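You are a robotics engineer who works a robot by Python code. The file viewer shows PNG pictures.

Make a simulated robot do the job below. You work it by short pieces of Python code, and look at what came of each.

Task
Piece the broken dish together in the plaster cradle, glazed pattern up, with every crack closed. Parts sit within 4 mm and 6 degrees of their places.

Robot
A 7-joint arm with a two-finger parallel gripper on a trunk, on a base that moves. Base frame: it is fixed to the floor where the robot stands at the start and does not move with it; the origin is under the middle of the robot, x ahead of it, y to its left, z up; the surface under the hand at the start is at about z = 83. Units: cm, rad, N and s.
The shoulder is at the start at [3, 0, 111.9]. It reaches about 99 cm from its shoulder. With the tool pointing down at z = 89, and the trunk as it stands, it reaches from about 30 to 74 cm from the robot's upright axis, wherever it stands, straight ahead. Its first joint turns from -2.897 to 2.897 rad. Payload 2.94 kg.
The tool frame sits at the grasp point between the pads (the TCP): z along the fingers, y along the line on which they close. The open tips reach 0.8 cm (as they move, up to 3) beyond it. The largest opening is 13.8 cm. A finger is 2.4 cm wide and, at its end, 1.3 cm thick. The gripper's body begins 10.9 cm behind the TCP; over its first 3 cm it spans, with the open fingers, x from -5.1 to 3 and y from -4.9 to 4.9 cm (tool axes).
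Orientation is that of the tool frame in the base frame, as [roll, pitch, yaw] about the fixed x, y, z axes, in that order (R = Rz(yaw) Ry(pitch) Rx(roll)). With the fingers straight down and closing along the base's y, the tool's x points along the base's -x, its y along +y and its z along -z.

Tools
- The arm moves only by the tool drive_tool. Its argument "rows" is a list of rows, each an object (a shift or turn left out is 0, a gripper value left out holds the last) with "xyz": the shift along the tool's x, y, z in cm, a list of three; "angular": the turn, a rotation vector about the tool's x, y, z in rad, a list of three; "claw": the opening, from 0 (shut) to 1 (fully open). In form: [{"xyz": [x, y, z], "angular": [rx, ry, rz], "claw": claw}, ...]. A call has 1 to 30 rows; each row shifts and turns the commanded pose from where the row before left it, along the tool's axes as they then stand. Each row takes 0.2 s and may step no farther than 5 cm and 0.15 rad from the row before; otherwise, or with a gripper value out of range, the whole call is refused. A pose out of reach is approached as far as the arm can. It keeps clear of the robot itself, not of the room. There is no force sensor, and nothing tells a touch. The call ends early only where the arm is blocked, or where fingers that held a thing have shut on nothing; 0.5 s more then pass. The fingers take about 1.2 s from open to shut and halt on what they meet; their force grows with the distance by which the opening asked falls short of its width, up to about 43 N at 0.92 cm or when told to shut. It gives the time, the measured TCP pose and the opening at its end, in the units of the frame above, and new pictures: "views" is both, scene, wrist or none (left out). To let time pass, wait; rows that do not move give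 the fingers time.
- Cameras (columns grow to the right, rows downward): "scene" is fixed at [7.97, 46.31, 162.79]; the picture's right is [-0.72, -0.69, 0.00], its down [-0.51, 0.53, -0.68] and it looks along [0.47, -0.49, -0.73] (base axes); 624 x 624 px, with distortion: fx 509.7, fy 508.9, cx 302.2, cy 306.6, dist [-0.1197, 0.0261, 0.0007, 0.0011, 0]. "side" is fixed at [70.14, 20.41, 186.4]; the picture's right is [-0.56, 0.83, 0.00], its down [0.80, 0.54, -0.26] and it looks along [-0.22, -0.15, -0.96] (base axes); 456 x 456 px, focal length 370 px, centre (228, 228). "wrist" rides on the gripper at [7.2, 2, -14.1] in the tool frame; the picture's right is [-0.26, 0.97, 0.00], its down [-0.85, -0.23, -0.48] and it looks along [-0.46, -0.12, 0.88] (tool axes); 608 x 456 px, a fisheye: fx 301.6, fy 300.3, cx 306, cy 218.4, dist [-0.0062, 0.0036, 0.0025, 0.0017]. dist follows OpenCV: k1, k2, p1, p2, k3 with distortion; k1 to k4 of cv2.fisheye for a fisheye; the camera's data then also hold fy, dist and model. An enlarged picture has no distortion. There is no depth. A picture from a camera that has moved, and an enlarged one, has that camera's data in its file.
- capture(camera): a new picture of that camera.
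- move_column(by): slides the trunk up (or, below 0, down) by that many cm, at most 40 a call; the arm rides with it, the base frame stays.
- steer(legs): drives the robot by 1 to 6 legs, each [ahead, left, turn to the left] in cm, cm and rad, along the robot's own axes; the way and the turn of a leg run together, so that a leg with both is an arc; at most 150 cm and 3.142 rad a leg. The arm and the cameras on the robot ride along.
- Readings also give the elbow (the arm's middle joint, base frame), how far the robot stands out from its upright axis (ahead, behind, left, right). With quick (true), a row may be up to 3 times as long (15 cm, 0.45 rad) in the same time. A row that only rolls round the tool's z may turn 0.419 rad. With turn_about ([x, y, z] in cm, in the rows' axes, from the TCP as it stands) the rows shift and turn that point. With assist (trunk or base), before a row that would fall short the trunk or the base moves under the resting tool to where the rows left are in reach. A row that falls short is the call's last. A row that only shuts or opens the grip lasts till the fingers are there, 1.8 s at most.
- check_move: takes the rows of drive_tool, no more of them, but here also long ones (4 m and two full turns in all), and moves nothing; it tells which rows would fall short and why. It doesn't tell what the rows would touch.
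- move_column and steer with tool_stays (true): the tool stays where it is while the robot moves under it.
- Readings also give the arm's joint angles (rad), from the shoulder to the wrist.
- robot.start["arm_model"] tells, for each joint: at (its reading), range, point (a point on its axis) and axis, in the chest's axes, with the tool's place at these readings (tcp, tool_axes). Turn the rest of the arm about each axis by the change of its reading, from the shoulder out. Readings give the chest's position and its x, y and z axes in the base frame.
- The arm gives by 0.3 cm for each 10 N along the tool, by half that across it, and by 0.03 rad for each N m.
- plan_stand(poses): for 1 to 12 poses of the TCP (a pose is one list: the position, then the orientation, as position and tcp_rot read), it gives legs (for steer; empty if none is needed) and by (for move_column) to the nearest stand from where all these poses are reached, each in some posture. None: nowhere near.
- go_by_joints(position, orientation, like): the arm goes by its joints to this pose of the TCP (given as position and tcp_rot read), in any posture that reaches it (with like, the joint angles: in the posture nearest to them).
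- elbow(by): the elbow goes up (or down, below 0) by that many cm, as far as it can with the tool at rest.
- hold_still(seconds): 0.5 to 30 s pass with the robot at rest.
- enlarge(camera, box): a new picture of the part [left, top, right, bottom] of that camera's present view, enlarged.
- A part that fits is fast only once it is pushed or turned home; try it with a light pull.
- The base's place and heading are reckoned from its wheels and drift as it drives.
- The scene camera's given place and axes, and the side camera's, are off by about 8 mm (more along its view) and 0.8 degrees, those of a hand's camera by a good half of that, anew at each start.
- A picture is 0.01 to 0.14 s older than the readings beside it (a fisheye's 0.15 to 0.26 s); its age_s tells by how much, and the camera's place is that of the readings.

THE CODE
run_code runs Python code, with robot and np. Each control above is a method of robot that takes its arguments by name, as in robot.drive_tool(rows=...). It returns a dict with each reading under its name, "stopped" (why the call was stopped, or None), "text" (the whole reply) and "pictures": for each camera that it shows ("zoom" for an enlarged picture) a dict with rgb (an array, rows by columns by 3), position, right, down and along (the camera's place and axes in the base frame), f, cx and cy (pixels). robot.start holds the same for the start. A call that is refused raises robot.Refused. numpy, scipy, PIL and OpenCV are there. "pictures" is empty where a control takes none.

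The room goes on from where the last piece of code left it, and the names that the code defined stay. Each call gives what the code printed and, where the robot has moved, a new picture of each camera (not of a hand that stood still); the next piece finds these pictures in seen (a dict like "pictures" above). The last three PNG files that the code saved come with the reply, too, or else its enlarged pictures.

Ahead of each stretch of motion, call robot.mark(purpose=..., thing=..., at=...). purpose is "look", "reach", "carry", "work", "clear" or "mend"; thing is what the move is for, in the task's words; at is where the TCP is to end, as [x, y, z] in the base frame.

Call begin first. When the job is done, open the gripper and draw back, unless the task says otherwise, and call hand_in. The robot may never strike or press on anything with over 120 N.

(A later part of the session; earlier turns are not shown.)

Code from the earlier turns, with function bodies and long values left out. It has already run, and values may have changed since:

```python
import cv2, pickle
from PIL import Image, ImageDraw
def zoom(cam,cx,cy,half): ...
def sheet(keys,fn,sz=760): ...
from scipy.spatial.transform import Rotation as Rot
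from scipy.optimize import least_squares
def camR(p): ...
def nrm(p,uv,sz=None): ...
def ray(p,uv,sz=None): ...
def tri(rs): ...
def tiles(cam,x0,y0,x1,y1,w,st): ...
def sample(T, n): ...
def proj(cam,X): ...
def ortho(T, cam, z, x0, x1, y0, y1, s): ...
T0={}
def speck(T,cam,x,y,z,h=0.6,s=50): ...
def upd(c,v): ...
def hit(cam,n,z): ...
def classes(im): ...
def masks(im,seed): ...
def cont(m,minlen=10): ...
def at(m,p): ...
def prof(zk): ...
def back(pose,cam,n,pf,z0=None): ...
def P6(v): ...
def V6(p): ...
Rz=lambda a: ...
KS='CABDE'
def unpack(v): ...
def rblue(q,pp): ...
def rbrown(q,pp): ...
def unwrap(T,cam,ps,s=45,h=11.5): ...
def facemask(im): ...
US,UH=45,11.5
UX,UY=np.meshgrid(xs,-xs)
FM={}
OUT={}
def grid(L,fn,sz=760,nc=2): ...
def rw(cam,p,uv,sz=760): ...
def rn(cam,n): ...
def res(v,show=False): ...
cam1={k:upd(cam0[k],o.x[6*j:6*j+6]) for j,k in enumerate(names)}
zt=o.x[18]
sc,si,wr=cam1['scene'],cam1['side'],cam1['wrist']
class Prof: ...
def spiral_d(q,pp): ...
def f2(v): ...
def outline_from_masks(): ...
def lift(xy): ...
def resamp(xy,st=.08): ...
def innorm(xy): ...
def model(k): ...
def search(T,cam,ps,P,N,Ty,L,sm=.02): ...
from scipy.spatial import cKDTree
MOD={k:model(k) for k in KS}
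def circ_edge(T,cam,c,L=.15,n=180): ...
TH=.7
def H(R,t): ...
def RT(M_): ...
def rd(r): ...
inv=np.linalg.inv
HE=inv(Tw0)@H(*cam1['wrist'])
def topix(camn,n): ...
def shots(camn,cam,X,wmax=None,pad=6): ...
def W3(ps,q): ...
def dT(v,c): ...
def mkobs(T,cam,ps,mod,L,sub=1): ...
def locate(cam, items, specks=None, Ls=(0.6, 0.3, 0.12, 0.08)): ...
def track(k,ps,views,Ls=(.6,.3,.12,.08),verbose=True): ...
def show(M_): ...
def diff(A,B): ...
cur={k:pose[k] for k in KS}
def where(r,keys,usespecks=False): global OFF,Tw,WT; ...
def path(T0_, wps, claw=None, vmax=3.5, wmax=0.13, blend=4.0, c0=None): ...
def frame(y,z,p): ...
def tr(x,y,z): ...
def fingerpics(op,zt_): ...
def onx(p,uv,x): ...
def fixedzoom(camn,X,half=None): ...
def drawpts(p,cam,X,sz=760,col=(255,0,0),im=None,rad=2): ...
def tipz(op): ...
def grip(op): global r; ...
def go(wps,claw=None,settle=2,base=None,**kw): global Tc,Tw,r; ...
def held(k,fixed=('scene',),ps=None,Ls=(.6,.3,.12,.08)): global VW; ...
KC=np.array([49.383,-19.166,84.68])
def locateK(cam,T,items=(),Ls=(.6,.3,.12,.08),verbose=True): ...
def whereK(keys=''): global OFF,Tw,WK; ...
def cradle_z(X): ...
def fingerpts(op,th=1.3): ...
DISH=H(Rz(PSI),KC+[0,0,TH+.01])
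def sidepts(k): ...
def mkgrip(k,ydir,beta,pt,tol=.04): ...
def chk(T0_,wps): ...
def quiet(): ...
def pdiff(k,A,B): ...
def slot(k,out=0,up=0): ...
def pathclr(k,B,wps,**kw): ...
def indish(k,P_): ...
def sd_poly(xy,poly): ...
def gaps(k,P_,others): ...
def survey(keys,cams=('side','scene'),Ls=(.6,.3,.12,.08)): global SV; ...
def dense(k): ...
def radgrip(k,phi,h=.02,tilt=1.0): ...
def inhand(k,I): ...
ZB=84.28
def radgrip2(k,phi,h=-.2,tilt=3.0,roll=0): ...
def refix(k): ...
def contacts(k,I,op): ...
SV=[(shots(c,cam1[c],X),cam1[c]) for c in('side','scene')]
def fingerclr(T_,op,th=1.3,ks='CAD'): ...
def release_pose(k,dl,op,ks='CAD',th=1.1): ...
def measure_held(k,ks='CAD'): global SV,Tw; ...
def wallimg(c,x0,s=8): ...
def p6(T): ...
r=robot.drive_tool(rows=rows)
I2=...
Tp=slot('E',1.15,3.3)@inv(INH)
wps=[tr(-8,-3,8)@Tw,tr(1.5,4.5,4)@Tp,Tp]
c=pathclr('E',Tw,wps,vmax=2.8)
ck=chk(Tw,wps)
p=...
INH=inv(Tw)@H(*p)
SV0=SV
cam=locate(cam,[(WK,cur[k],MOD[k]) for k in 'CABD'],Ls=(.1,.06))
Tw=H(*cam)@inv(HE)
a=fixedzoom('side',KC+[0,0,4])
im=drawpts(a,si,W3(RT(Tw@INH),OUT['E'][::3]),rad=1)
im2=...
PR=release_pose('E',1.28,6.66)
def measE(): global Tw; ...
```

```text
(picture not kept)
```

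```python
robot.mark(purpose='clear',thing='last rim shard of the dish',at=Tw[:3,3].tolist())
grip(7.8)
cam=RT(Tw@HE); WK=shots('wrist',cam,W3(RT(DISH),np.vstack([OUT[k] for k in KS])),pad=14); cur['E']=RT(slot('E',.1,.06))
V=[(WK,cam),(shots('side',si,W3(RT(DISH),np.vstack([OUT[k] for k in KS]))),si)]
for k in KS: cur[k]=track(k,cur[k],V,Ls=(.6,.3,.12,.06) if k=='E' else (.2,.1,.06)); print(k,indish(k,H(*cur[k])))
Image.fromarray(unwrap(WK,cam,RT(DISH),s=35)).save('f.png')
```

```text
grip 106.6 None 7.73
track C n [355, 196] of 770 med 0.0067
C [-0.006  0.008 -0.023 -0.05   0.04   0.184]
track A n [231, 10] of 664 med 0.0044
A [ 0.026  0.028 -0.046 -0.256 -0.363 -0.151]
track B n [695, 567] of 1193 med 0.0057
B [ 0.025  0.069 -0.003 -0.018  0.167 -0.012]
track D n [615, 517] of 765 med 0.0048
D [-0.028  0.091 -0.028  0.035  0.032  0.573]
track E n [56, 35] of 1148 med 0.0131
E [ 0.371 -0.117 -0.113  8.146  0.709 -1.217]
at 107 s; pictures: scene, wrist, side, f.png
```

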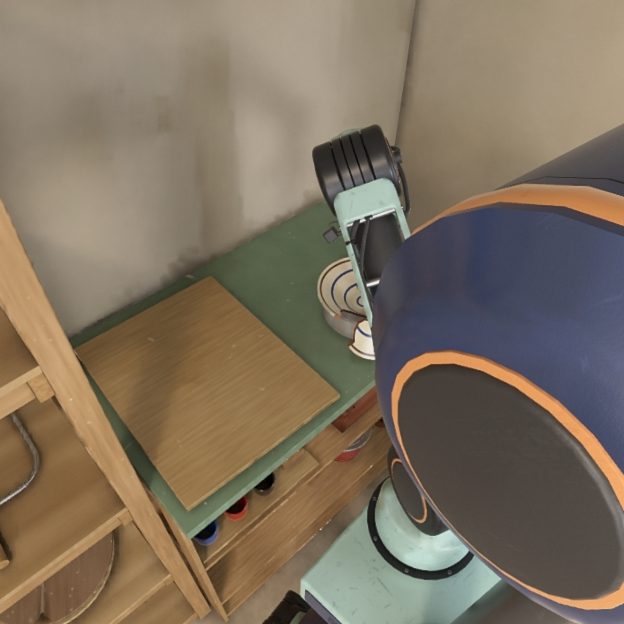

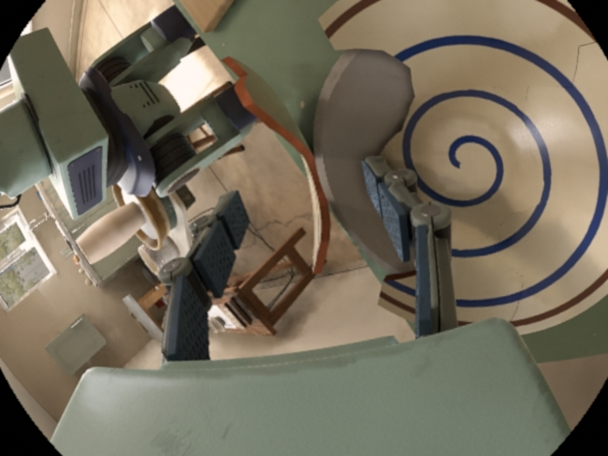

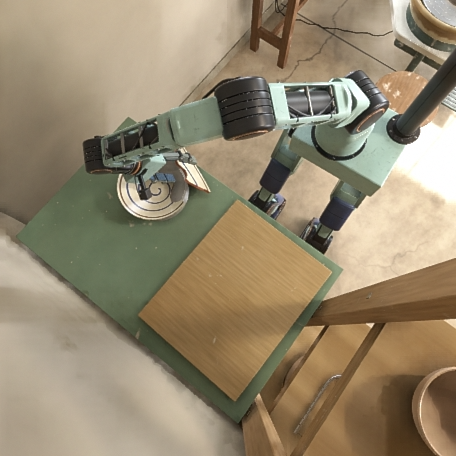

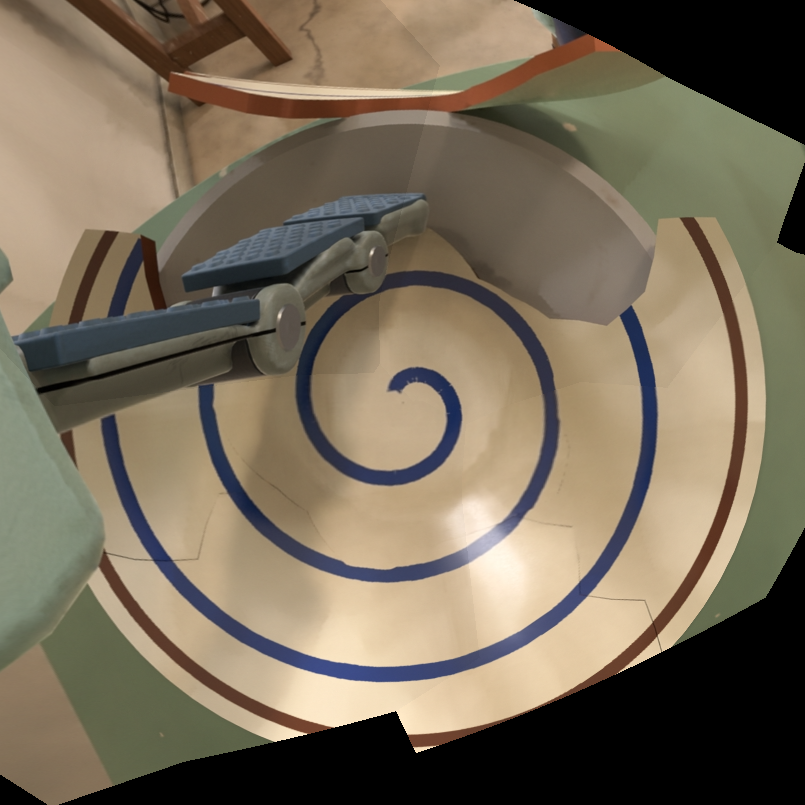

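```python
a=zoom('side',190,172,38); b=zoom('scene',355,330,52); c=zoom('wrist',285,165,125); c2=robot.capture(camera='wrist')
grid([a,b],'f.png'); grid([c],'g.png',nc=1,sz=900); print(c2['text'])
```

```text
taken
at 107 s; pictures: f.png, g.png
```

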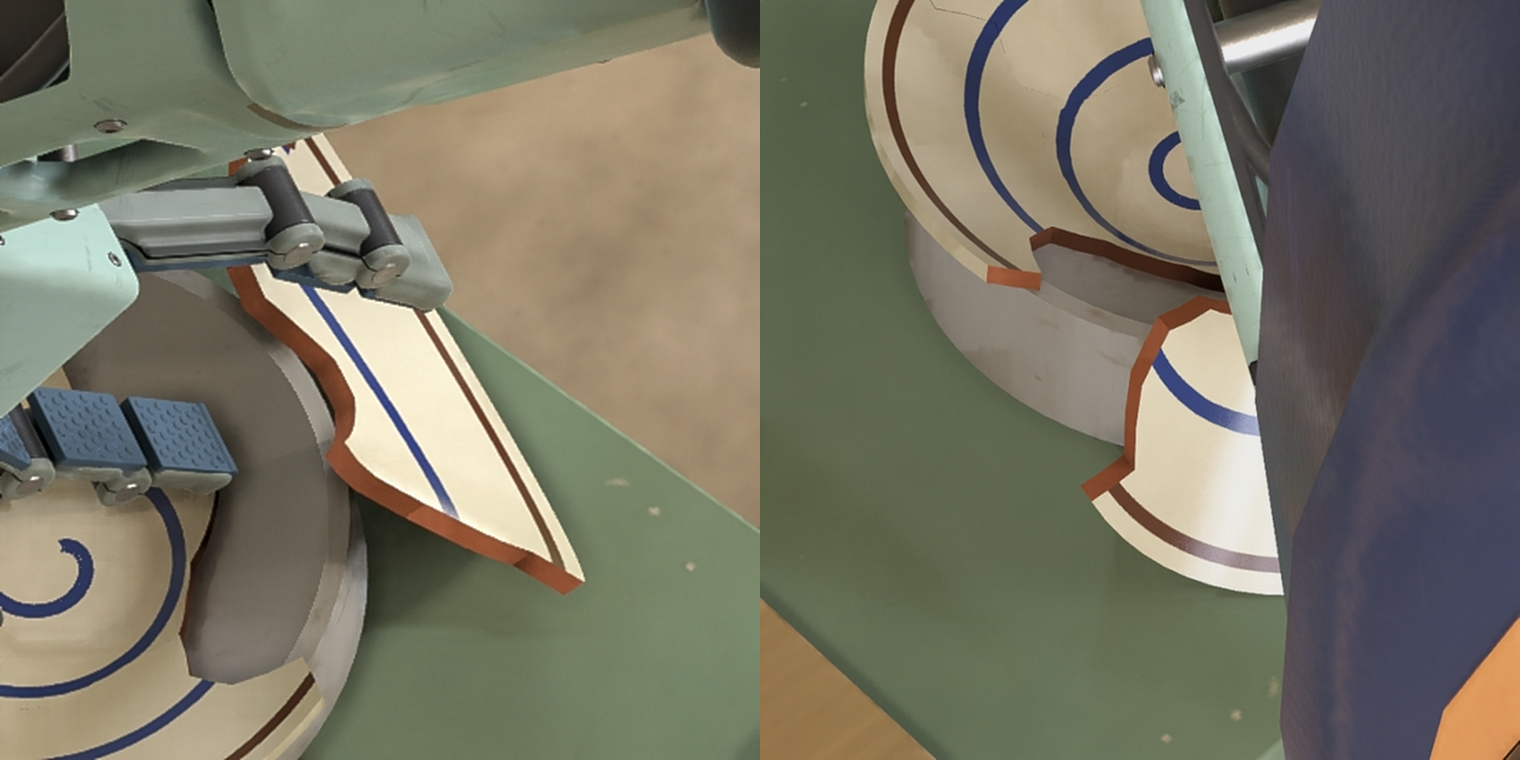

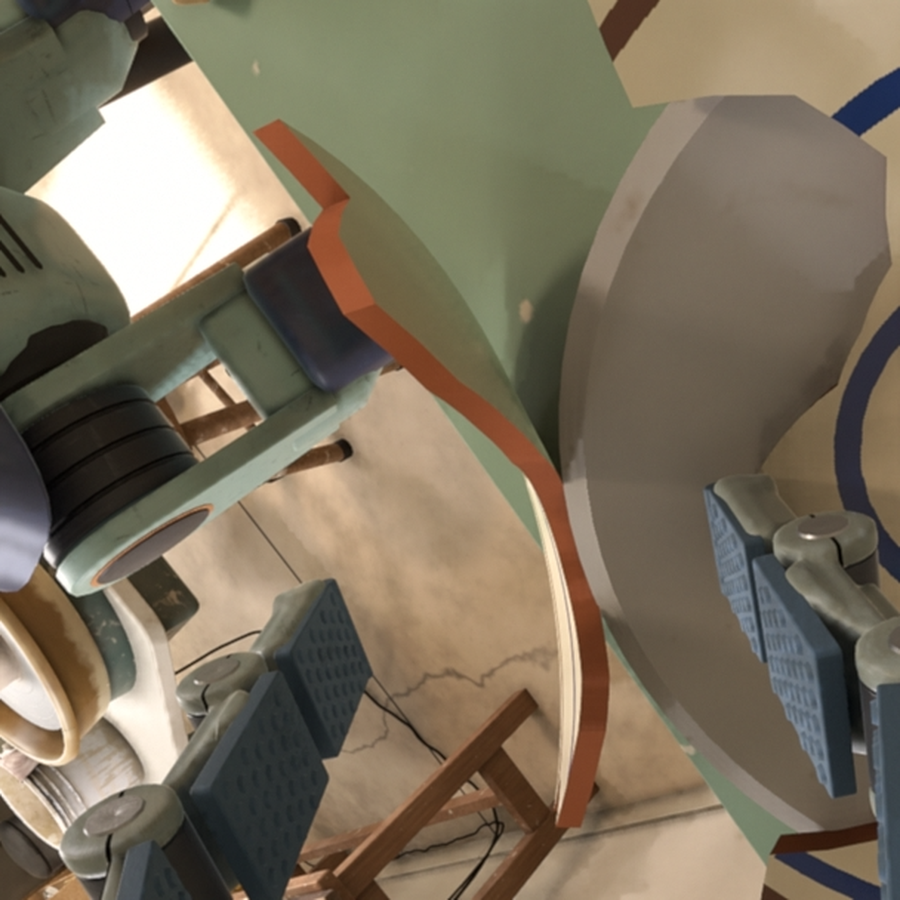

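```python
cam=RT(Tw@HE)
cs=[((8.95,5.27),[(si,a,(585,581),760),(sc,b,(332,501),760),(cam,c,(255,133),900)]),((7.38,5.2),[(si,a,(527,556),760),(sc,b,(374,470),760),(cam,c,(323,211),900)]),((2.15,3.6),[(si,a,(346,443),760),(sc,b,(453,309),760)]),((-7.2,4.55),[(si,a,(288,148),760)])]
def f(v):
    p=P6(v); r_=[]
    for xy,L in cs:
        X=W3(p,lift(np.array(xy)))
        for cm,pic,uv,sz in L: o_,d_=rw(cm,pic,uv,sz); r_+=list(np.cross(X-o_,d_))
    return r_
g0=DISH@tr(0,9,2.5)@H(Rot.from_euler('x',-85,degrees=True).as_matrix(),[0,0,0])@tr(0,-5.3,-.7)
o=least_squares(f,V6(RT(g0))); print(abs(o.fun).max())
V=[([a],si),([b],sc),([c],cam)]
p=track('E',P6(o.x),V,Ls=(.3,.12,.06)); cur['E']=p; PE=H(*p)
print(show(PE),indish('E',PE))
for nm,q in(('top',OUT['E']),('bot',OUT['E']-[0,0,TH])):
    X=W3(p,q); i=X[:,2].argmin(); print(nm,'lowest',X[i],q[i],'highest',X[X[:,2].argmax()],'minx',X[X[:,0].argmin()])
qa=lift(np.c_[UX[FM['E']],UY[FM['E']]][::10]); X=W3(p,qa-[0,0,TH]); rr=np.linalg.norm(X[:,:2]-KC[:2],axis=1); dd=np.hypot(np.maximum(rr-8.925,-.2),np.maximum(X[:,2]-87.89,0)); i=dd.argmin(); print('touch',X[i],qa[i],dd[i])
COM={'E':np.array([-.066,6.399,2.587])}; print('com',W3(p,COM['E']))
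for xy in[(8.95,5.27),(7.38,5.2),(7,3.15),(5.9,2.2),(4.27,2.4),(2.15,3.6),(.15,5.38),(-1.2,5.32),(-2.9,3.25),(-3.9,2.55),(-7.05,2.57),(-7.5,4.85),(-9.07,5.05),(0,10.4),(5.2,9),(-5.2,9)]: print(xy,W3(p,lift(np.array(xy))))
grid([drawpts(a,si,W3(p,OUT['E'][::3]),rad=1),drawpts(b,sc,W3(p,OUT['E'][::3]),rad=1)],'f.png')
im=ortho(T0['side'],si,zt,30,62,-32,4,25).copy()
for X,col in((W3(p,OUT['E']),(255,0,0)),(W3(p,OUT['E']-[0,0,TH]),(255,150,0)),(np.vstack([W3(cur[k],OUT[k]) for k in 'CABD']),(0,0,255)),(KC+8.925*np.c_[np.cos(np.arange(0,6.28,.02)),np.sin(np.arange(0,6.28,.02)),np.zeros(314)],(0,0,0))):
    for x in X: cv2.circle(im,(int((x[0]-30)*25),int((4-x[1])*25)),1,col,-1)
Image.fromarray(im).save('g.png')
```

```text
0.7891626253853019
track E n [654, 298, 0] of 1148 med 0.0055
[ 43.    -15.628  92.541 -78.557  -5.018  62.412] [ -0.106   5.581  -1.347 -78.313  -6.732  -0.346]
top lowest [ 37.189 -12.88   83.217] [-1.07  10.356  4.457] highest [43.68  -9.233 91.291] minx [ 34.207 -20.835  87.65 ]
bot lowest [ 37.803 -13.187  83.079] [-1.07  10.356  3.757] highest [44.294 -9.54  91.153] minx [ 34.821 -21.142  87.512]
touch [ 40.927 -16.335  87.872] [-1.989  4.722  1.285] 0.007379102324950537
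com [ 39.83  -13.478  86.799]
(8.95, 5.27) [42.517 -4.894 89.056]
(7.38, 5.2) [42.517 -6.649 88.826]
(7, 3.15) [43.331 -7.684 90.634]
(5.9, 2.2) [43.679 -9.178 91.302]
(4.27, 2.4) [ 43.635 -10.951  90.798]
(2.15, 3.6) [ 42.865 -12.807  89.358]
(0.15, 5.38) [ 41.074 -13.961  87.586]
(-1.2, 5.32) [ 40.422 -15.144  87.535]
(-2.9, 3.25) [ 40.497 -17.282  89.277]
(-3.9, 2.55) [ 39.971 -18.202  89.909]
(-7.05, 2.57) [ 37.019 -20.232  89.951]
(-7.5, 4.85) [ 35.75  -19.871  87.855]
(-9.07, 5.05) [ 34.236 -20.842  87.694]
(0, 10.4) [ 37.682 -11.931  83.266]
(5.2, 9) [40.275 -7.576 85.087]
(-5.2, 9) [ 35.477 -16.759  84.178]
at 107 s; pictures: f.png, g.png
```

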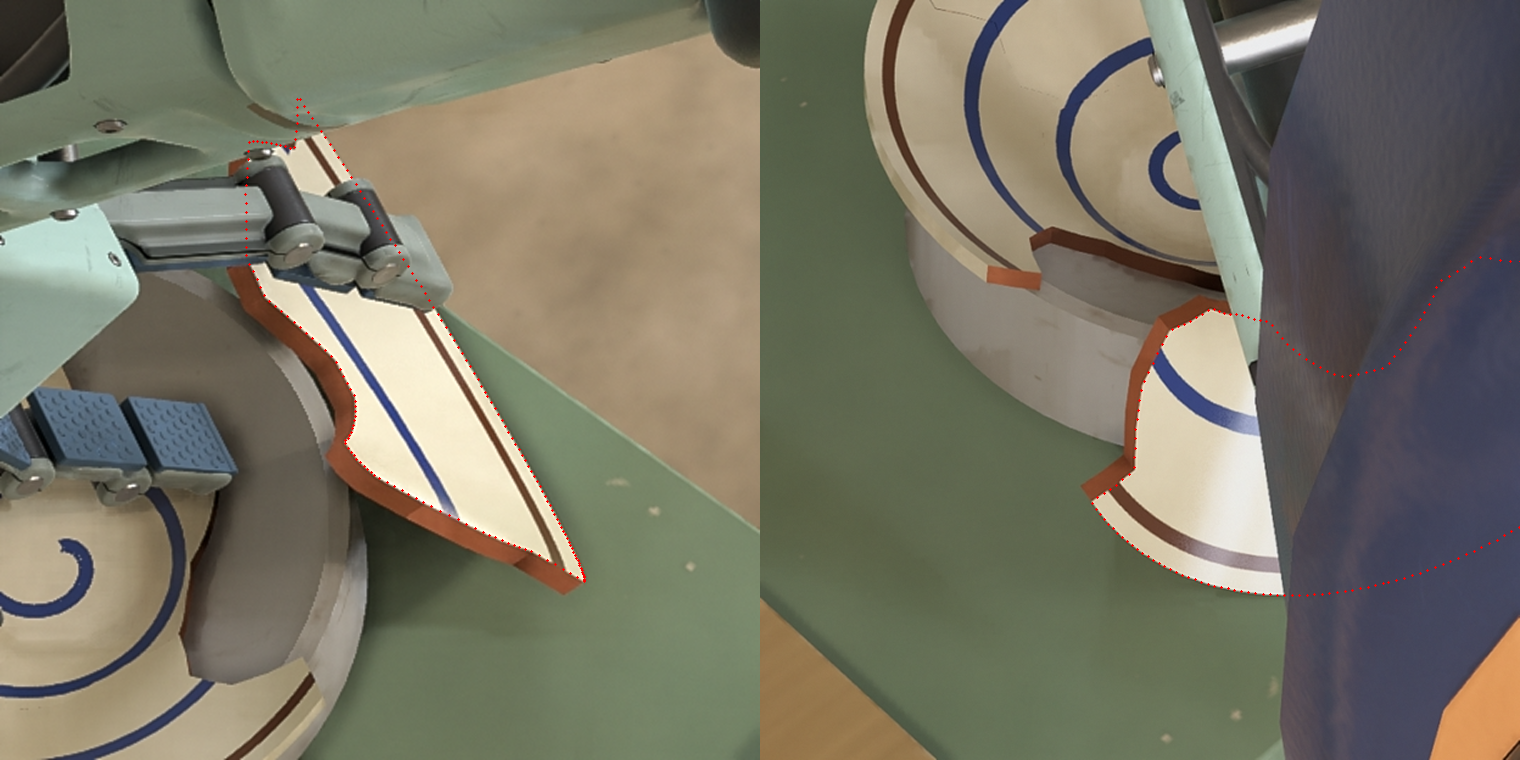

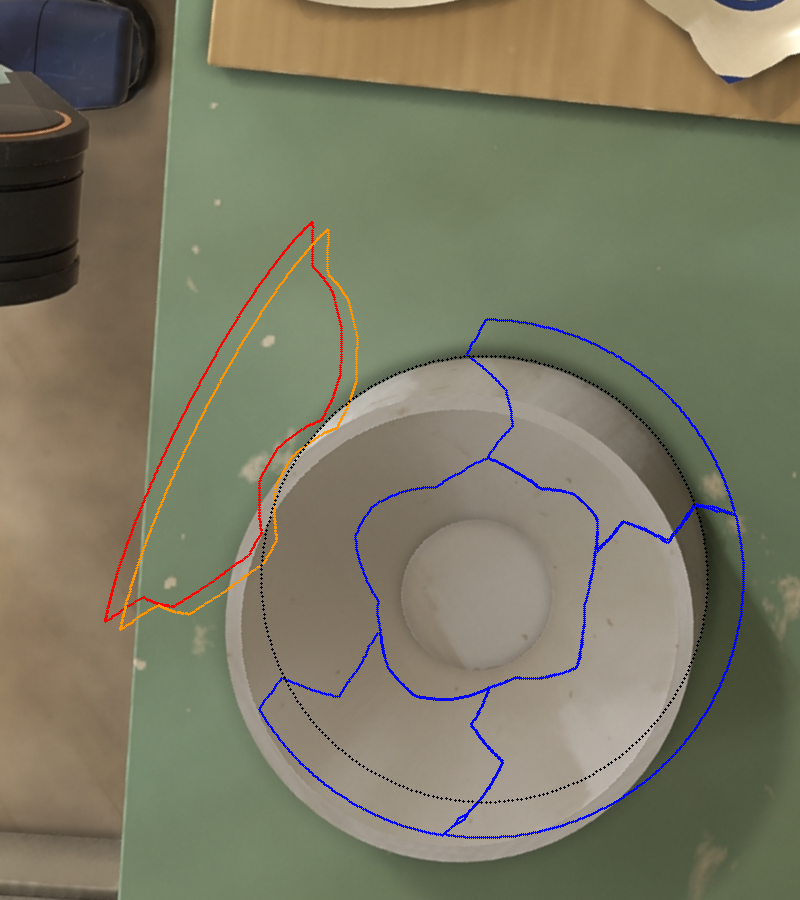

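```python
def boxpts(x0,x1,y0,y1,z0,z1,st=.5):
    g=np.stack(np.meshgrid(*[np.linspace(a_,b_,max(2,int(abs(b_-a_)/st)+1)) for a_,b_ in((x0,x1),(y0,y1),(z0,z1))]),-1).reshape(-1,3); return g
def hand(op):
    tz=tipz(op); P={}
    for sg,nm in((-1,'f-'),(1,'f+')):
        P[nm]=np.vstack([boxpts(-1.2,1.2,sg*op/2,sg*(op/2+1.3),tz-3,tz,.2),boxpts(-1.35,1.35,sg*op/2,sg*(op/2+2.3),tz-8.3,tz-2.7,.4),boxpts(-1.2,1.2,sg*1.5,sg*max(4.6,op/2+2),-11,tz-8.3)])
    P['body']=np.vstack([boxpts(-3,3,-4.9,4.9,-17.4,-10.9,1),boxpts(-6.5,-3,-2.5,2.5,-17.5,-10.9,1)]); P['cam']=boxpts(5.7,10.5,-.2,4.6,-18.2,-13,1); P['wrist']=boxpts(-5.5,5.5,-5.5,5.5,-32.5,-20,1.5); return P
DQ=np.vstack([W3(cur[k],lift(np.c_[UX[FM[k]],UY[FM[k]]][::37])-[0,0,dz_]) for k in 'CABD' for dz_ in(0,TH)]+[W3(cur[k],sidepts(k)) for k in 'CABD']); DT=cKDTree(DQ)
def envclr(X):
    rr=np.linalg.norm(X[:,:2]-KC[:2],axis=1); top=np.minimum(KC[2]+.6*np.maximum(0,rr-2.975),87.89)
    dc=np.where(rr>8.925,np.hypot(rr-8.925,np.maximum(X[:,2]-87.89,0)),X[:,2]-top)
    fl=X[:,2]-np.where(X[:,1]>1.68-.085*(X[:,0]-38.66)-.5,ZB,zt)
    return np.array([fl.min(),dc.min(),DT.query(X)[0].min()])
def pinch(ang,sgn,rtip=8.95):
    pa=np.radians(40); u=np.array([np.cos(pa),np.sin(pa)]); n=np.r_[-.6*u,1]; n/=np.linalg.norm(n)
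    dxy=np.array([-np.cos(np.radians(ang)),np.sin(np.radians(ang))]); z=np.r_[dxy,.6*(dxy@u)]; z/=np.linalg.norm(z)
    lat=np.cross(n,z); lat*=np.sign(lat[1])
    c0=np.array([8.87,5.47]); c0=np.r_[c0,.6*(c0@u-2.983)-TH]   # on the lower pad's plane, at its edge
    s=np.arange(0,4,.01); s=s[np.argmax(np.linalg.norm((c0+s[:,None]*z)[:,:2],axis=1)<rtip)]
    tip=c0+s*z+1.2*lat+n*.32
    return frame(sgn*n,z,tip)@tr(0,0,-tipz(.64)),s
for ang in(10,15,20):
    for sgn in(1,-1):
        G_,s=pinch(ang,sgn); a_=PE@G_; b_=DISH@G_
        print('ang',ang,sgn,'depth',s,'\n pick',a_[:3,3],'z',a_[:3,2],'x',a_[:3,0],'\n place',b_[:3,3],b_[:3,2],b_[:3,0])
        print('  pick',{k:envclr(W3(RT(a_),v)).round(1).tolist() for k,v in hand(2.6).items()})
        print('  place',{k:envclr(W3(RT(b_),v)).round(2).tolist() for k,v in hand(.64).items()})
        if ang==15: print('  ',chk(Tw,[tr(0,0,12)@Tw,tr(0,0,12)@a_@tr(0,0,-6),a_@tr(0,0,-6),a_,tr(0,0,6)@a_,tr(0,0,5)@b_,b_,b_@tr(0,0,-5)]))
grid([drawpts(c,cam,W3(p,OUT['E'][::3]),rad=1)],'f.png',nc=1)
```

```text
ang 10 1 depth 2.2800000000000002 
 pick [42.365 -4.348 88.023] z [-0.13  -0.942 -0.31 ] x [ 0.44  -0.335  0.833] 
 place [48.735 -7.924 90.   ] [-0.616 -0.701 -0.36 ] [ 0.784 -0.5   -0.368]
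  pick {'f-': [1.8, 3.6, 4.9], 'f+': [3.6, 5.2, 7.8], 'body': [0.6, 15.7, 14.0], 'cam': [12.4, 18.6, 16.5], 'wrist': [2.8, 24.6, 22.7]}
  place {'f-': [4.05, 0.23, 0.16], 'f+': [5.71, 0.93, 0.03], 'body': [4.34, 11.5, 9.33], 'cam': [7.54, 12.92, 10.87], 'wrist': [6.18, 20.04, 17.94]}
ang 10 -1 depth 2.2800000000000002 
 pick [42.365 -4.348 88.023] z [-0.13  -0.942 -0.31 ] x [-0.44   0.335 -0.833] 
 place [48.735 -7.924 90.   ] [-0.616 -0.701 -0.36 ] [-0.784  0.5    0.368]
  pick {'f-': [3.6, 5.2, 7.8], 'f+': [1.8, 3.6, 4.9], 'body': [2.4, 15.7, 13.9], 'cam': [-3.1, 20.4, 19.5], 'wrist': [2.8, 24.6, 22.7]}
  place {'f-': [5.71, 0.93, 0.03], 'f+': [4.05, 0.23, 0.16], 'body': [4.34, 10.89, 8.79], 'cam': [8.55, 16.97, 14.74], 'wrist': [6.18, 20.04, 17.94]}
ang 15 1 depth 2.5300000000000002 
 pick [42.361 -4.494 88.005] z [-0.169 -0.908 -0.383] x [ 0.426 -0.418  0.802] 
 place [48.671 -8.04  89.936] [-0.683 -0.654 -0.325] [ 0.726 -0.561 -0.399]
  pick {'f-': [1.6, 3.5, 5.0], 'f+': [3.4, 5.2, 7.9], 'body': [1.5, 15.2, 13.3], 'cam': [13.2, 18.0, 15.9], 'wrist': [4.5, 24.0, 21.9]}
  place {'f-': [4.01, 0.23, 0.08], 'f+': [5.71, 0.92, 0.04], 'body': [3.81, 10.82, 8.66], 'cam': [6.71, 12.02, 10.03], 'wrist': [5.26, 19.21, 17.16]}
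   would fall short: row 2, 3, 4, 5, 6 (row 2: joint 2, 7 at its end (1 is at the shoulder); short by 1.5 cm and 0.244 rad; another posture of the arm reaches the last pose; with assist the robot looks for a place from which the rows are in reach)
ang 15 -1 depth 2.5300000000000002 
 pick [42.361 -4.494 88.005] z [-0.169 -0.908 -0.383] x [-0.426  0.418 -0.802] 
 place [48.671 -8.04  89.936] [-0.683 -0.654 -0.325] [-0.726  0.561  0.399]
  pick {'f-': [3.4, 5.2, 7.9], 'f+': [1.6, 3.5, 5.0], 'body': [3.3, 15.2, 13.2], 'cam': [-1.8, 20.2, 19.1], 'wrist': [4.5, 24.0, 21.9]}
  place {'f-': [5.71, 0.92, 0.04], 'f+': [4.01, 0.23, 0.08], 'body': [3.81, 10.06, 8.01], 'cam': [8.21, 16.62, 14.39], 'wrist': [5.26, 19.21, 17.16]}
   every row is in reach
ang 20 1 depth 2.95 
 pick [42.306 -4.772 87.882] z [-0.208 -0.866 -0.455] x [ 0.409 -0.5    0.764] 
 place [48.456 -8.239 89.838] [-0.747 -0.599 -0.287] [ 0.66  -0.618 -0.427]
  pick {'f-': [1.3, 3.4, 5.1], 'f+': [3.1, 5.0, 8.0], 'body': [2.5, 14.4, 12.5], 'cam': [13.8, 17.3, 15.0], 'wrist': [6.0, 23.2, 21.0]}
  place {'f-': [3.85, 0.21, 0.07], 'f+': [5.69, 0.9, 0.02], 'body': [3.52, 9.93, 7.81], 'cam': [5.82, 10.88, 8.95], 'wrist': [4.24, 18.16, 16.13]}
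ang 20 -1 depth 2.95 
 pick [42.306 -4.772 87.882] z [-0.208 -0.866 -0.455] x [-0.409  0.5   -0.764] 
 place [48.456 -8.239 89.838] [-0.747 -0.599 -0.287] [-0.66   0.618  0.427]
  pick {'f-': [3.1, 5.0, 8.0], 'f+': [1.3, 3.4, 5.1], 'body': [4.0, 14.4, 12.3], 'cam': [-0.6, 19.8, 18.5], 'wrist': [6.0, 23.2, 21.0]}
  place {'f-': [5.69, 0.9, 0.02], 'f+': [3.85, 0.21, 0.07], 'body': [3.52, 9.02, 6.98], 'cam': [7.78, 16.08, 13.88], 'wrist': [4.24, 18.16, 16.13]}
at 107 s; pictures: scene, wrist, side, f.png
```

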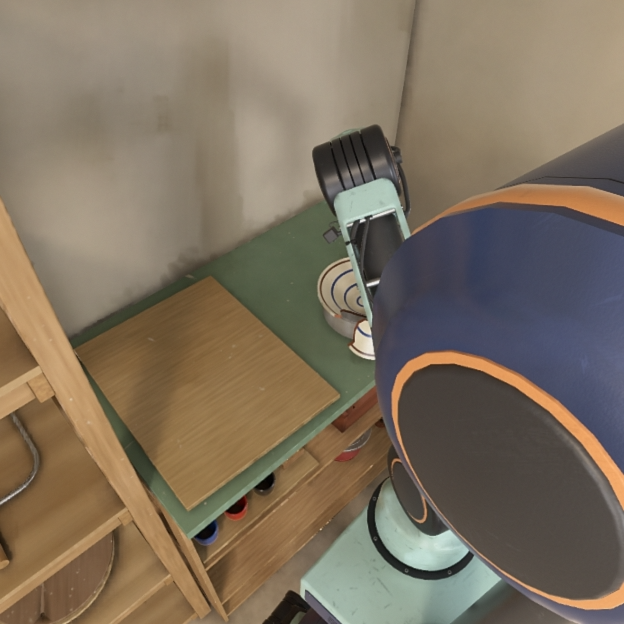

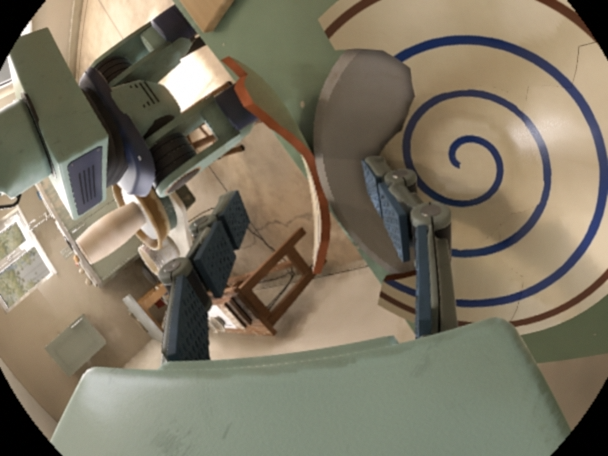

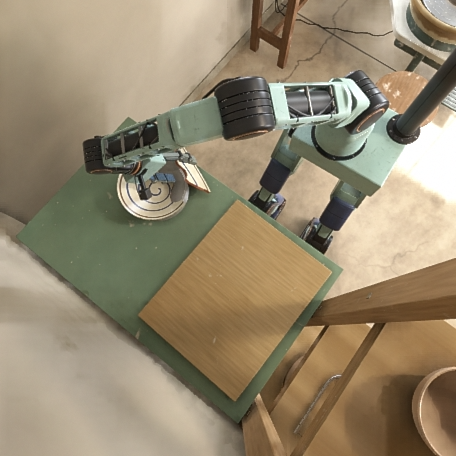

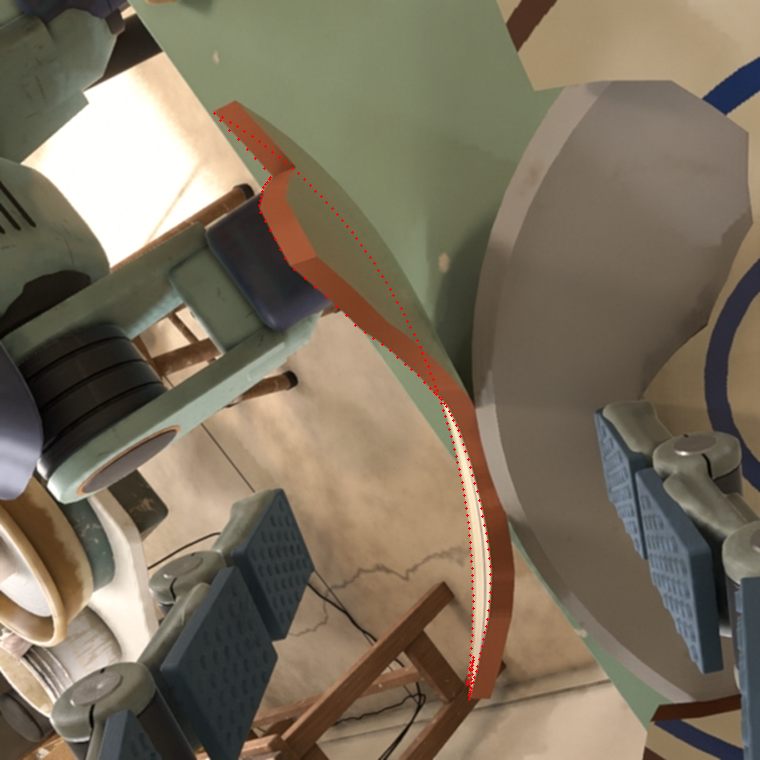

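```python
GP,s=pinch(17,1,8.92); print(s); Tg=PE@GP; b_=DISH@GP
Tt=Tg@tr(0,0,-5)
W1=tr(0,0,11)@Tw; z_=np.array([-.3,-.15,-.94]); W2=frame(np.cross(z_,[-1,0,0]),z_,[43,-7,103])
W3_=tr(0,0,5)@Tt
print(chk(Tw,[W1,W2,W3_,Tt,Tg,tr(0,0,6)@Tg,tr(0,0,5)@b_,b_,b_@tr(0,0,-5)]))
print([Rot.from_matrix((inv(a_)@c_)[:3,:3]).magnitude() for a_,c_ in((W1,W2),(W2,W3_))])
ET=cKDTree(W3(cur['E'],np.vstack([sidepts('E'),qa,qa-[0,0,TH]])))
def sweep(B,rows,op,held_=None):
    T_=B.copy(); L=[]; hp=np.vstack(list(hand(op).values()))
    for row in rows:
        if 'xyz' not in row: continue
        T_=T_@H(Rot.from_rotvec(row['angular']).as_matrix(),row['xyz']); X=W3(RT(T_),hp)
        L.append(np.r_[envclr(X),ET.query(X)[0].min()] if held_ is None else np.r_[envclr(X),envclr(W3(RT(T_@held_),np.vstack([sidepts('E'),qa[::9]-[0,0,TH]])))])
    return np.round(L,1).T
rows1=path(Tw,[W1,W2]); rows2=path(W2,[W3_,Tt],claw=3.0/13.8)
print(len(rows1),len(rows2)); print(sweep(Tw,rows1,7.73)); print(sweep(W2,rows2,5))
print({k:envclr(W3(RT(Tg),v)).round(1).tolist() for k,v in hand(3).items()})
```

```text
2.74
every row is in reach
[2.01301707807577, 1.9333537213574579]
25 22
[[ 4.   5.1  6.8  9.1 12.1 14.3 14.6 14.6 14.6 14.6 14.7 14.7 14.8 14.9 15.  15.1 15.3 15.4 15.6 15.8 15.9 16.  16.1 16.2 16.2]
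 [ 1.2  2.3  4.   6.3  9.3 11.5 11.4 11.  10.6 10.1 10.1 10.  10.  10.2 10.4 10.8 11.2 11.7 12.2 12.7 13.1 13.  12.9 12.9 12.9]
 [ 0.5  1.5  3.1  5.4  8.4 10.5 10.3  9.9  9.7  9.5  9.4  9.3  9.1  9.   9.1  9.3  9.7 10.1 10.7 11.3 11.7 12.1 12.3 12.5 12.6]
 [ 2.7  2.5  2.9  4.5  6.7  8.2  8.1  7.8  7.6  7.3  7.2  7.1  7.1  7.   7.1  7.3  7.6  8.   8.3  8.7  9.1  9.4  9.6  9.7  9.6]]
[[16.1 15.9 15.6 15.2 14.7 14.3 13.9 13.6 13.3 13.  12.6 11.9 11.3 10.7 10.1  9.5  8.8  7.8  5.9  4.1  2.9  2.5]
 [12.5 12.3 12.1 11.7 11.3 10.8 10.4  9.9  9.5  9.2  8.8  8.6  8.4  8.4  8.4  8.5  8.6  8.7  8.   7.4  7.2  7.2]
 [12.1 11.9 11.6 11.2 10.7 10.2  9.6  9.   8.4  8.   7.5  7.2  7.   6.9  6.9  6.9  6.9  6.9  6.4  6.2  6.3  6.3]
 [ 8.9  8.7  8.4  8.   7.5  7.1  6.6  6.2  5.8  5.5  5.3  5.1  4.9  4.8  4.9  4.6  4.4  4.2  3.4  3.1  3.   2.8]]
{'f-': [1.4, 3.4, 5.0], 'f+': [3.4, 5.2, 8.1], 'body': [1.9, 14.9, 12.9], 'cam': [13.4, 17.7, 15.5], 'wrist': [5.1, 23.6, 21.5]}
at 107 s; pictures: scene, wrist, side
```

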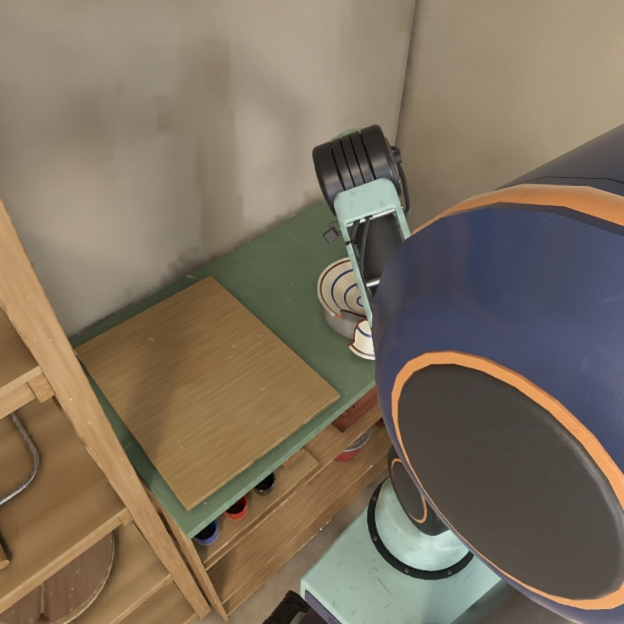

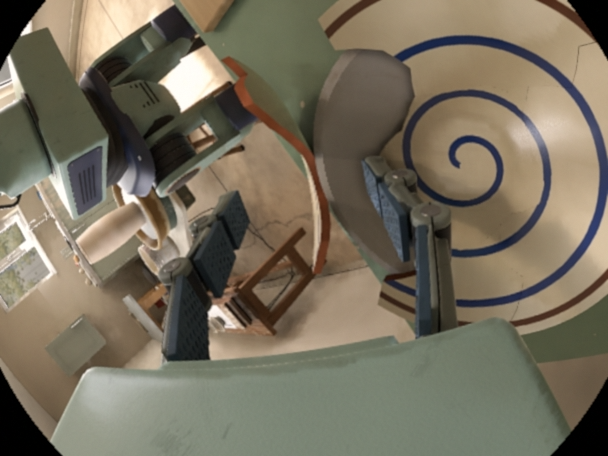

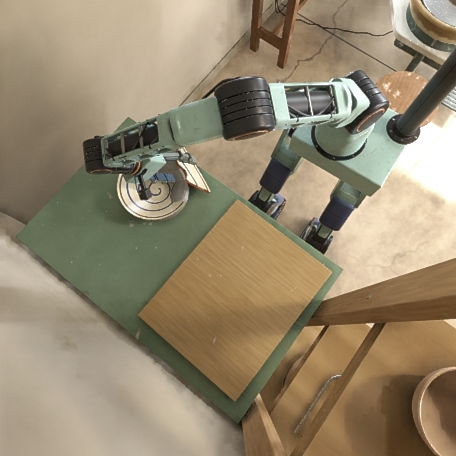

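```python
robot.mark(purpose='mend',thing='last rim shard of the dish',at=Tg[:3,3].tolist())
go([W1,W2],settle=0); print(r['elbow'])
P0=H(*cur['E']); refix('E'); mv=pdiff('E',H(*cur['E']),P0)
if abs(mv[:3]).max()<.3 and r['elbow'][1]<30:
    PE=H(*cur['E']); Tg=PE@GP; Tt=Tg@tr(0,0,-5); W3_=tr(0,0,5)@Tt
    go([W3_,Tt],claw=3.0/13.8,settle=3); print(r['elbow'])
    refix('E'); OFF=tr(-.2,0,.1); Tw=OFF@rd(r); cam=RT(Tw@HE)
    WK=shots('wrist',cam,np.vstack([W3(cur[k],OUT[k]) for k in KS]),pad=15,wmax=130)
    cam=locate(cam,[(WK,cur[k],MOD[k]) for k in KS]); Tw=H(*cam)@inv(HE); print('minus reading',diff(Tw,rd(r)),'err',diff(Tw,Tt))
    X=W3(RT(Tw),np.array([[1.333,sg*(r['opening']/2+1.335),tipz(r['opening'])-3.63] for sg in(-1,1)]+[[x,sg*r['opening']/2,tipz(r['opening'])] for sg in(-1,1) for x in(-1.2,1.2)]))
    ims=[]
    for c_ in('side','scene'):
        z=fixedzoom(c_,Tg[:3,3]); ims.append(drawpts(z,cam1[c_],X,im=drawpts(z,cam1[c_],W3(cur['E'],OUT['E'][::4]),rad=1)))
    grid(ims,'f.png')
```

```text
t 112.1 stopped None op 7.73 reading-target [-0.07   0.    -0.15  -0.192  0.333 -0.219] q [0.333, 0.272, -0.154, 1.913, -0.26, 1.178, -0.335] [-33.9, 11.4]
[24.45, 12.22, 145.72]
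track E n [313, 90] of 1148 med 0.0039
E moved [-0.001 -0.004 -0.019  0.042 -0.08   0.049]
t 117.1 stopped None op 2.97 reading-target [-0.073 -0.082  0.009 -0.079  0.035 -0.489] q [-0.145, 0.78, 0.059, 2.206, -1.131, 1.248, -0.661] [-33.9, 11.4]
[39.95, 21.21, 135.03]
track E n [19, 915] of 1148 med 0.0058
E moved [-0.004  0.006 -0.009  0.099  0.012 -0.087]
locate n 1290 med 0.0078
minus reading [-0.     0.078 -0.106 -0.228  0.07   0.059] err [-0.073 -0.004 -0.097 -0.308  0.104 -0.43 ]
at 117 s; pictures: scene, wrist, side, f.png
```

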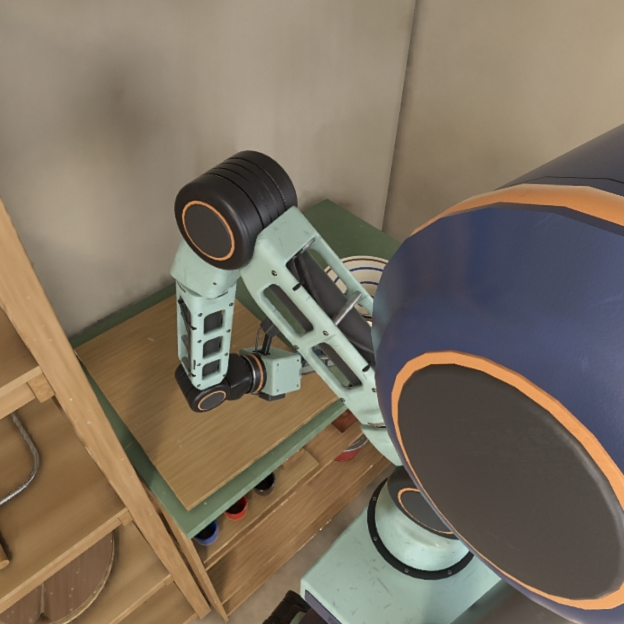

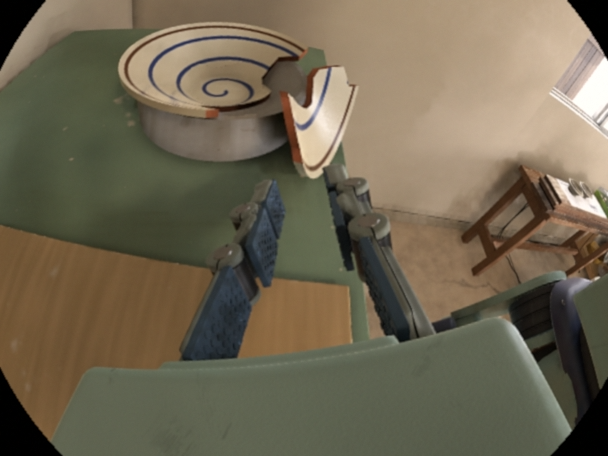

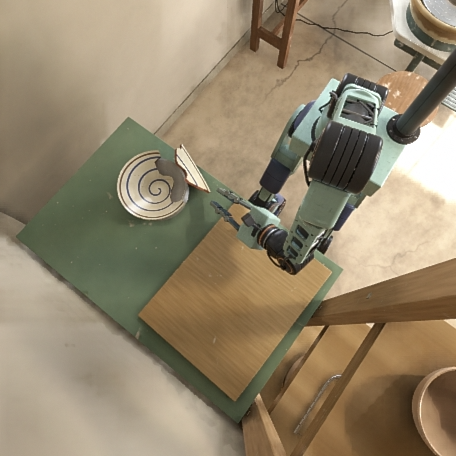

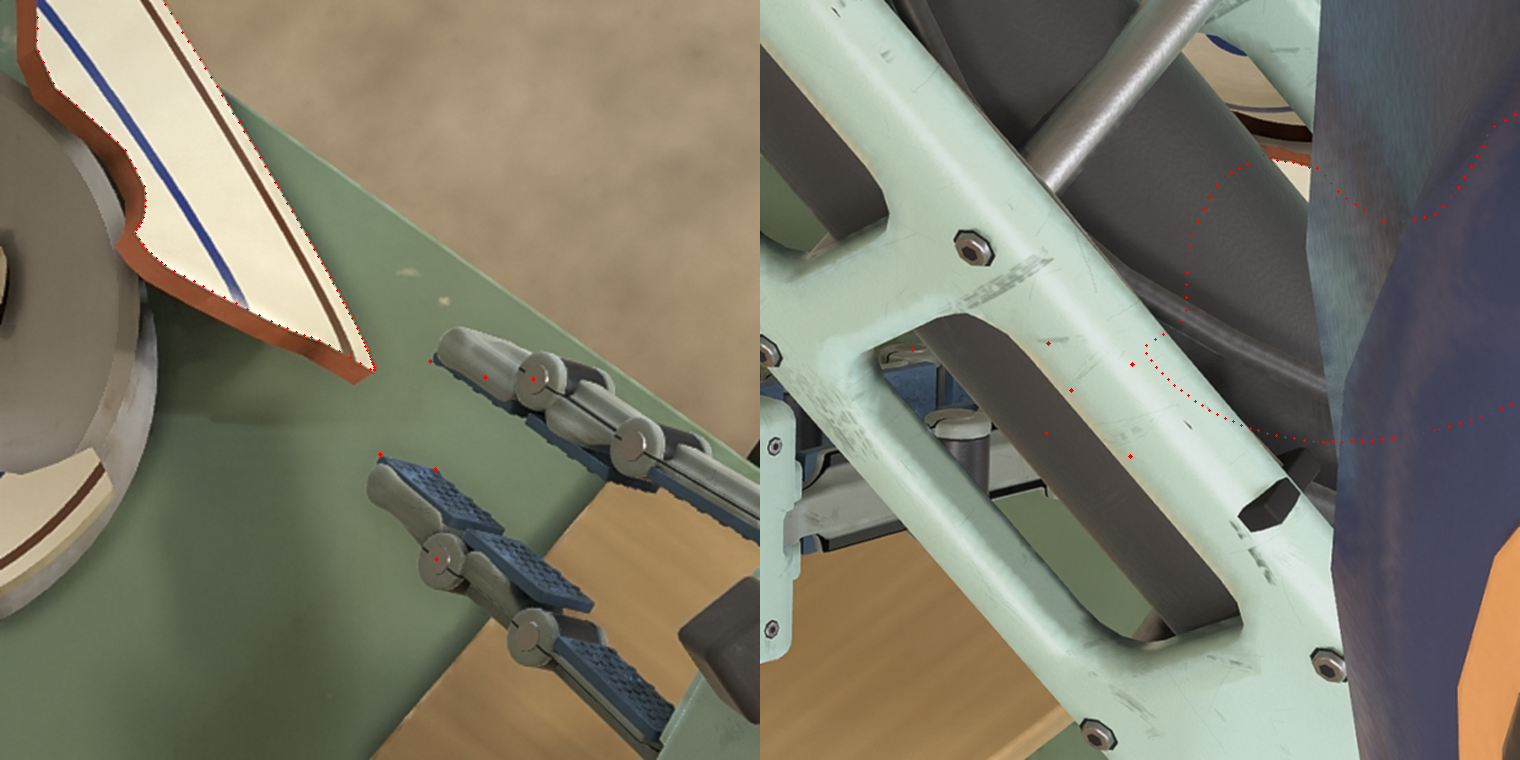

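```python
PE=H(*cur['E']); Tg=PE@GP
go([Tg],vmax=1.0,settle=4)
def whereD(keys,wmax=130):
    global Tw,WK
    cam=RT(Tw@HE); WK=shots('wrist',cam,np.vstack([W3(cur[k],OUT[k]) for k in keys]),pad=15,wmax=wmax)
    cam=locate(cam,[(WK,cur[k],MOD[k]) for k in keys],Ls=(.5,.25,.12,.08)); Tw=H(*cam)@inv(HE); print('minus reading',diff(Tw,rd(r)))
whereD(KS); print('err',diff(Tw,Tg),'in tool',(inv(Tg)@Tw)[:3,3])
qd=lift(np.c_[UX[FM['E']],UY[FM['E']]])
def patch(I,op=.64):
    for nm,q in(('top',qd),('bot',qd-[0,0,TH])):
        t=W3(RT(I),q); m=(abs(t[:,0])<1.2)&(t[:,2]<tipz(op)); print(nm,'area',round(m.sum()/US**2/.857,2),t[m].min(0),t[m].max(0))
patch(inv(Tw)@PE)
z=fixedzoom('side',Tg[:3,3]); grid([z,zoom('wrist',305,190,80)],'f.png')
```

```text
t 119.6 stopped None op 2.97 reading-target [ 0.225 -0.022  0.059  0.236  0.165  0.11 ] q [-0.068, 0.819, 0.012, 2.236, -1.26, 1.173, -0.616] [-33.9, 11.4]
locate n 1319 med 0.0088
minus reading [-0.093  0.072  0.131 -0.302 -0.044 -0.028]
err [ 0.133  0.05   0.191 -0.066  0.121  0.081] in tool [ 0.183 -0.032 -0.148]
top area 4.49 [-1.197  0.311 -0.11 ] [1.199 0.398 2.828]
bot area 3.37 [-0.94  -0.288  0.107] [ 1.2   -0.214  2.828]
at 120 s; pictures: scene, wrist, side, f.png
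```

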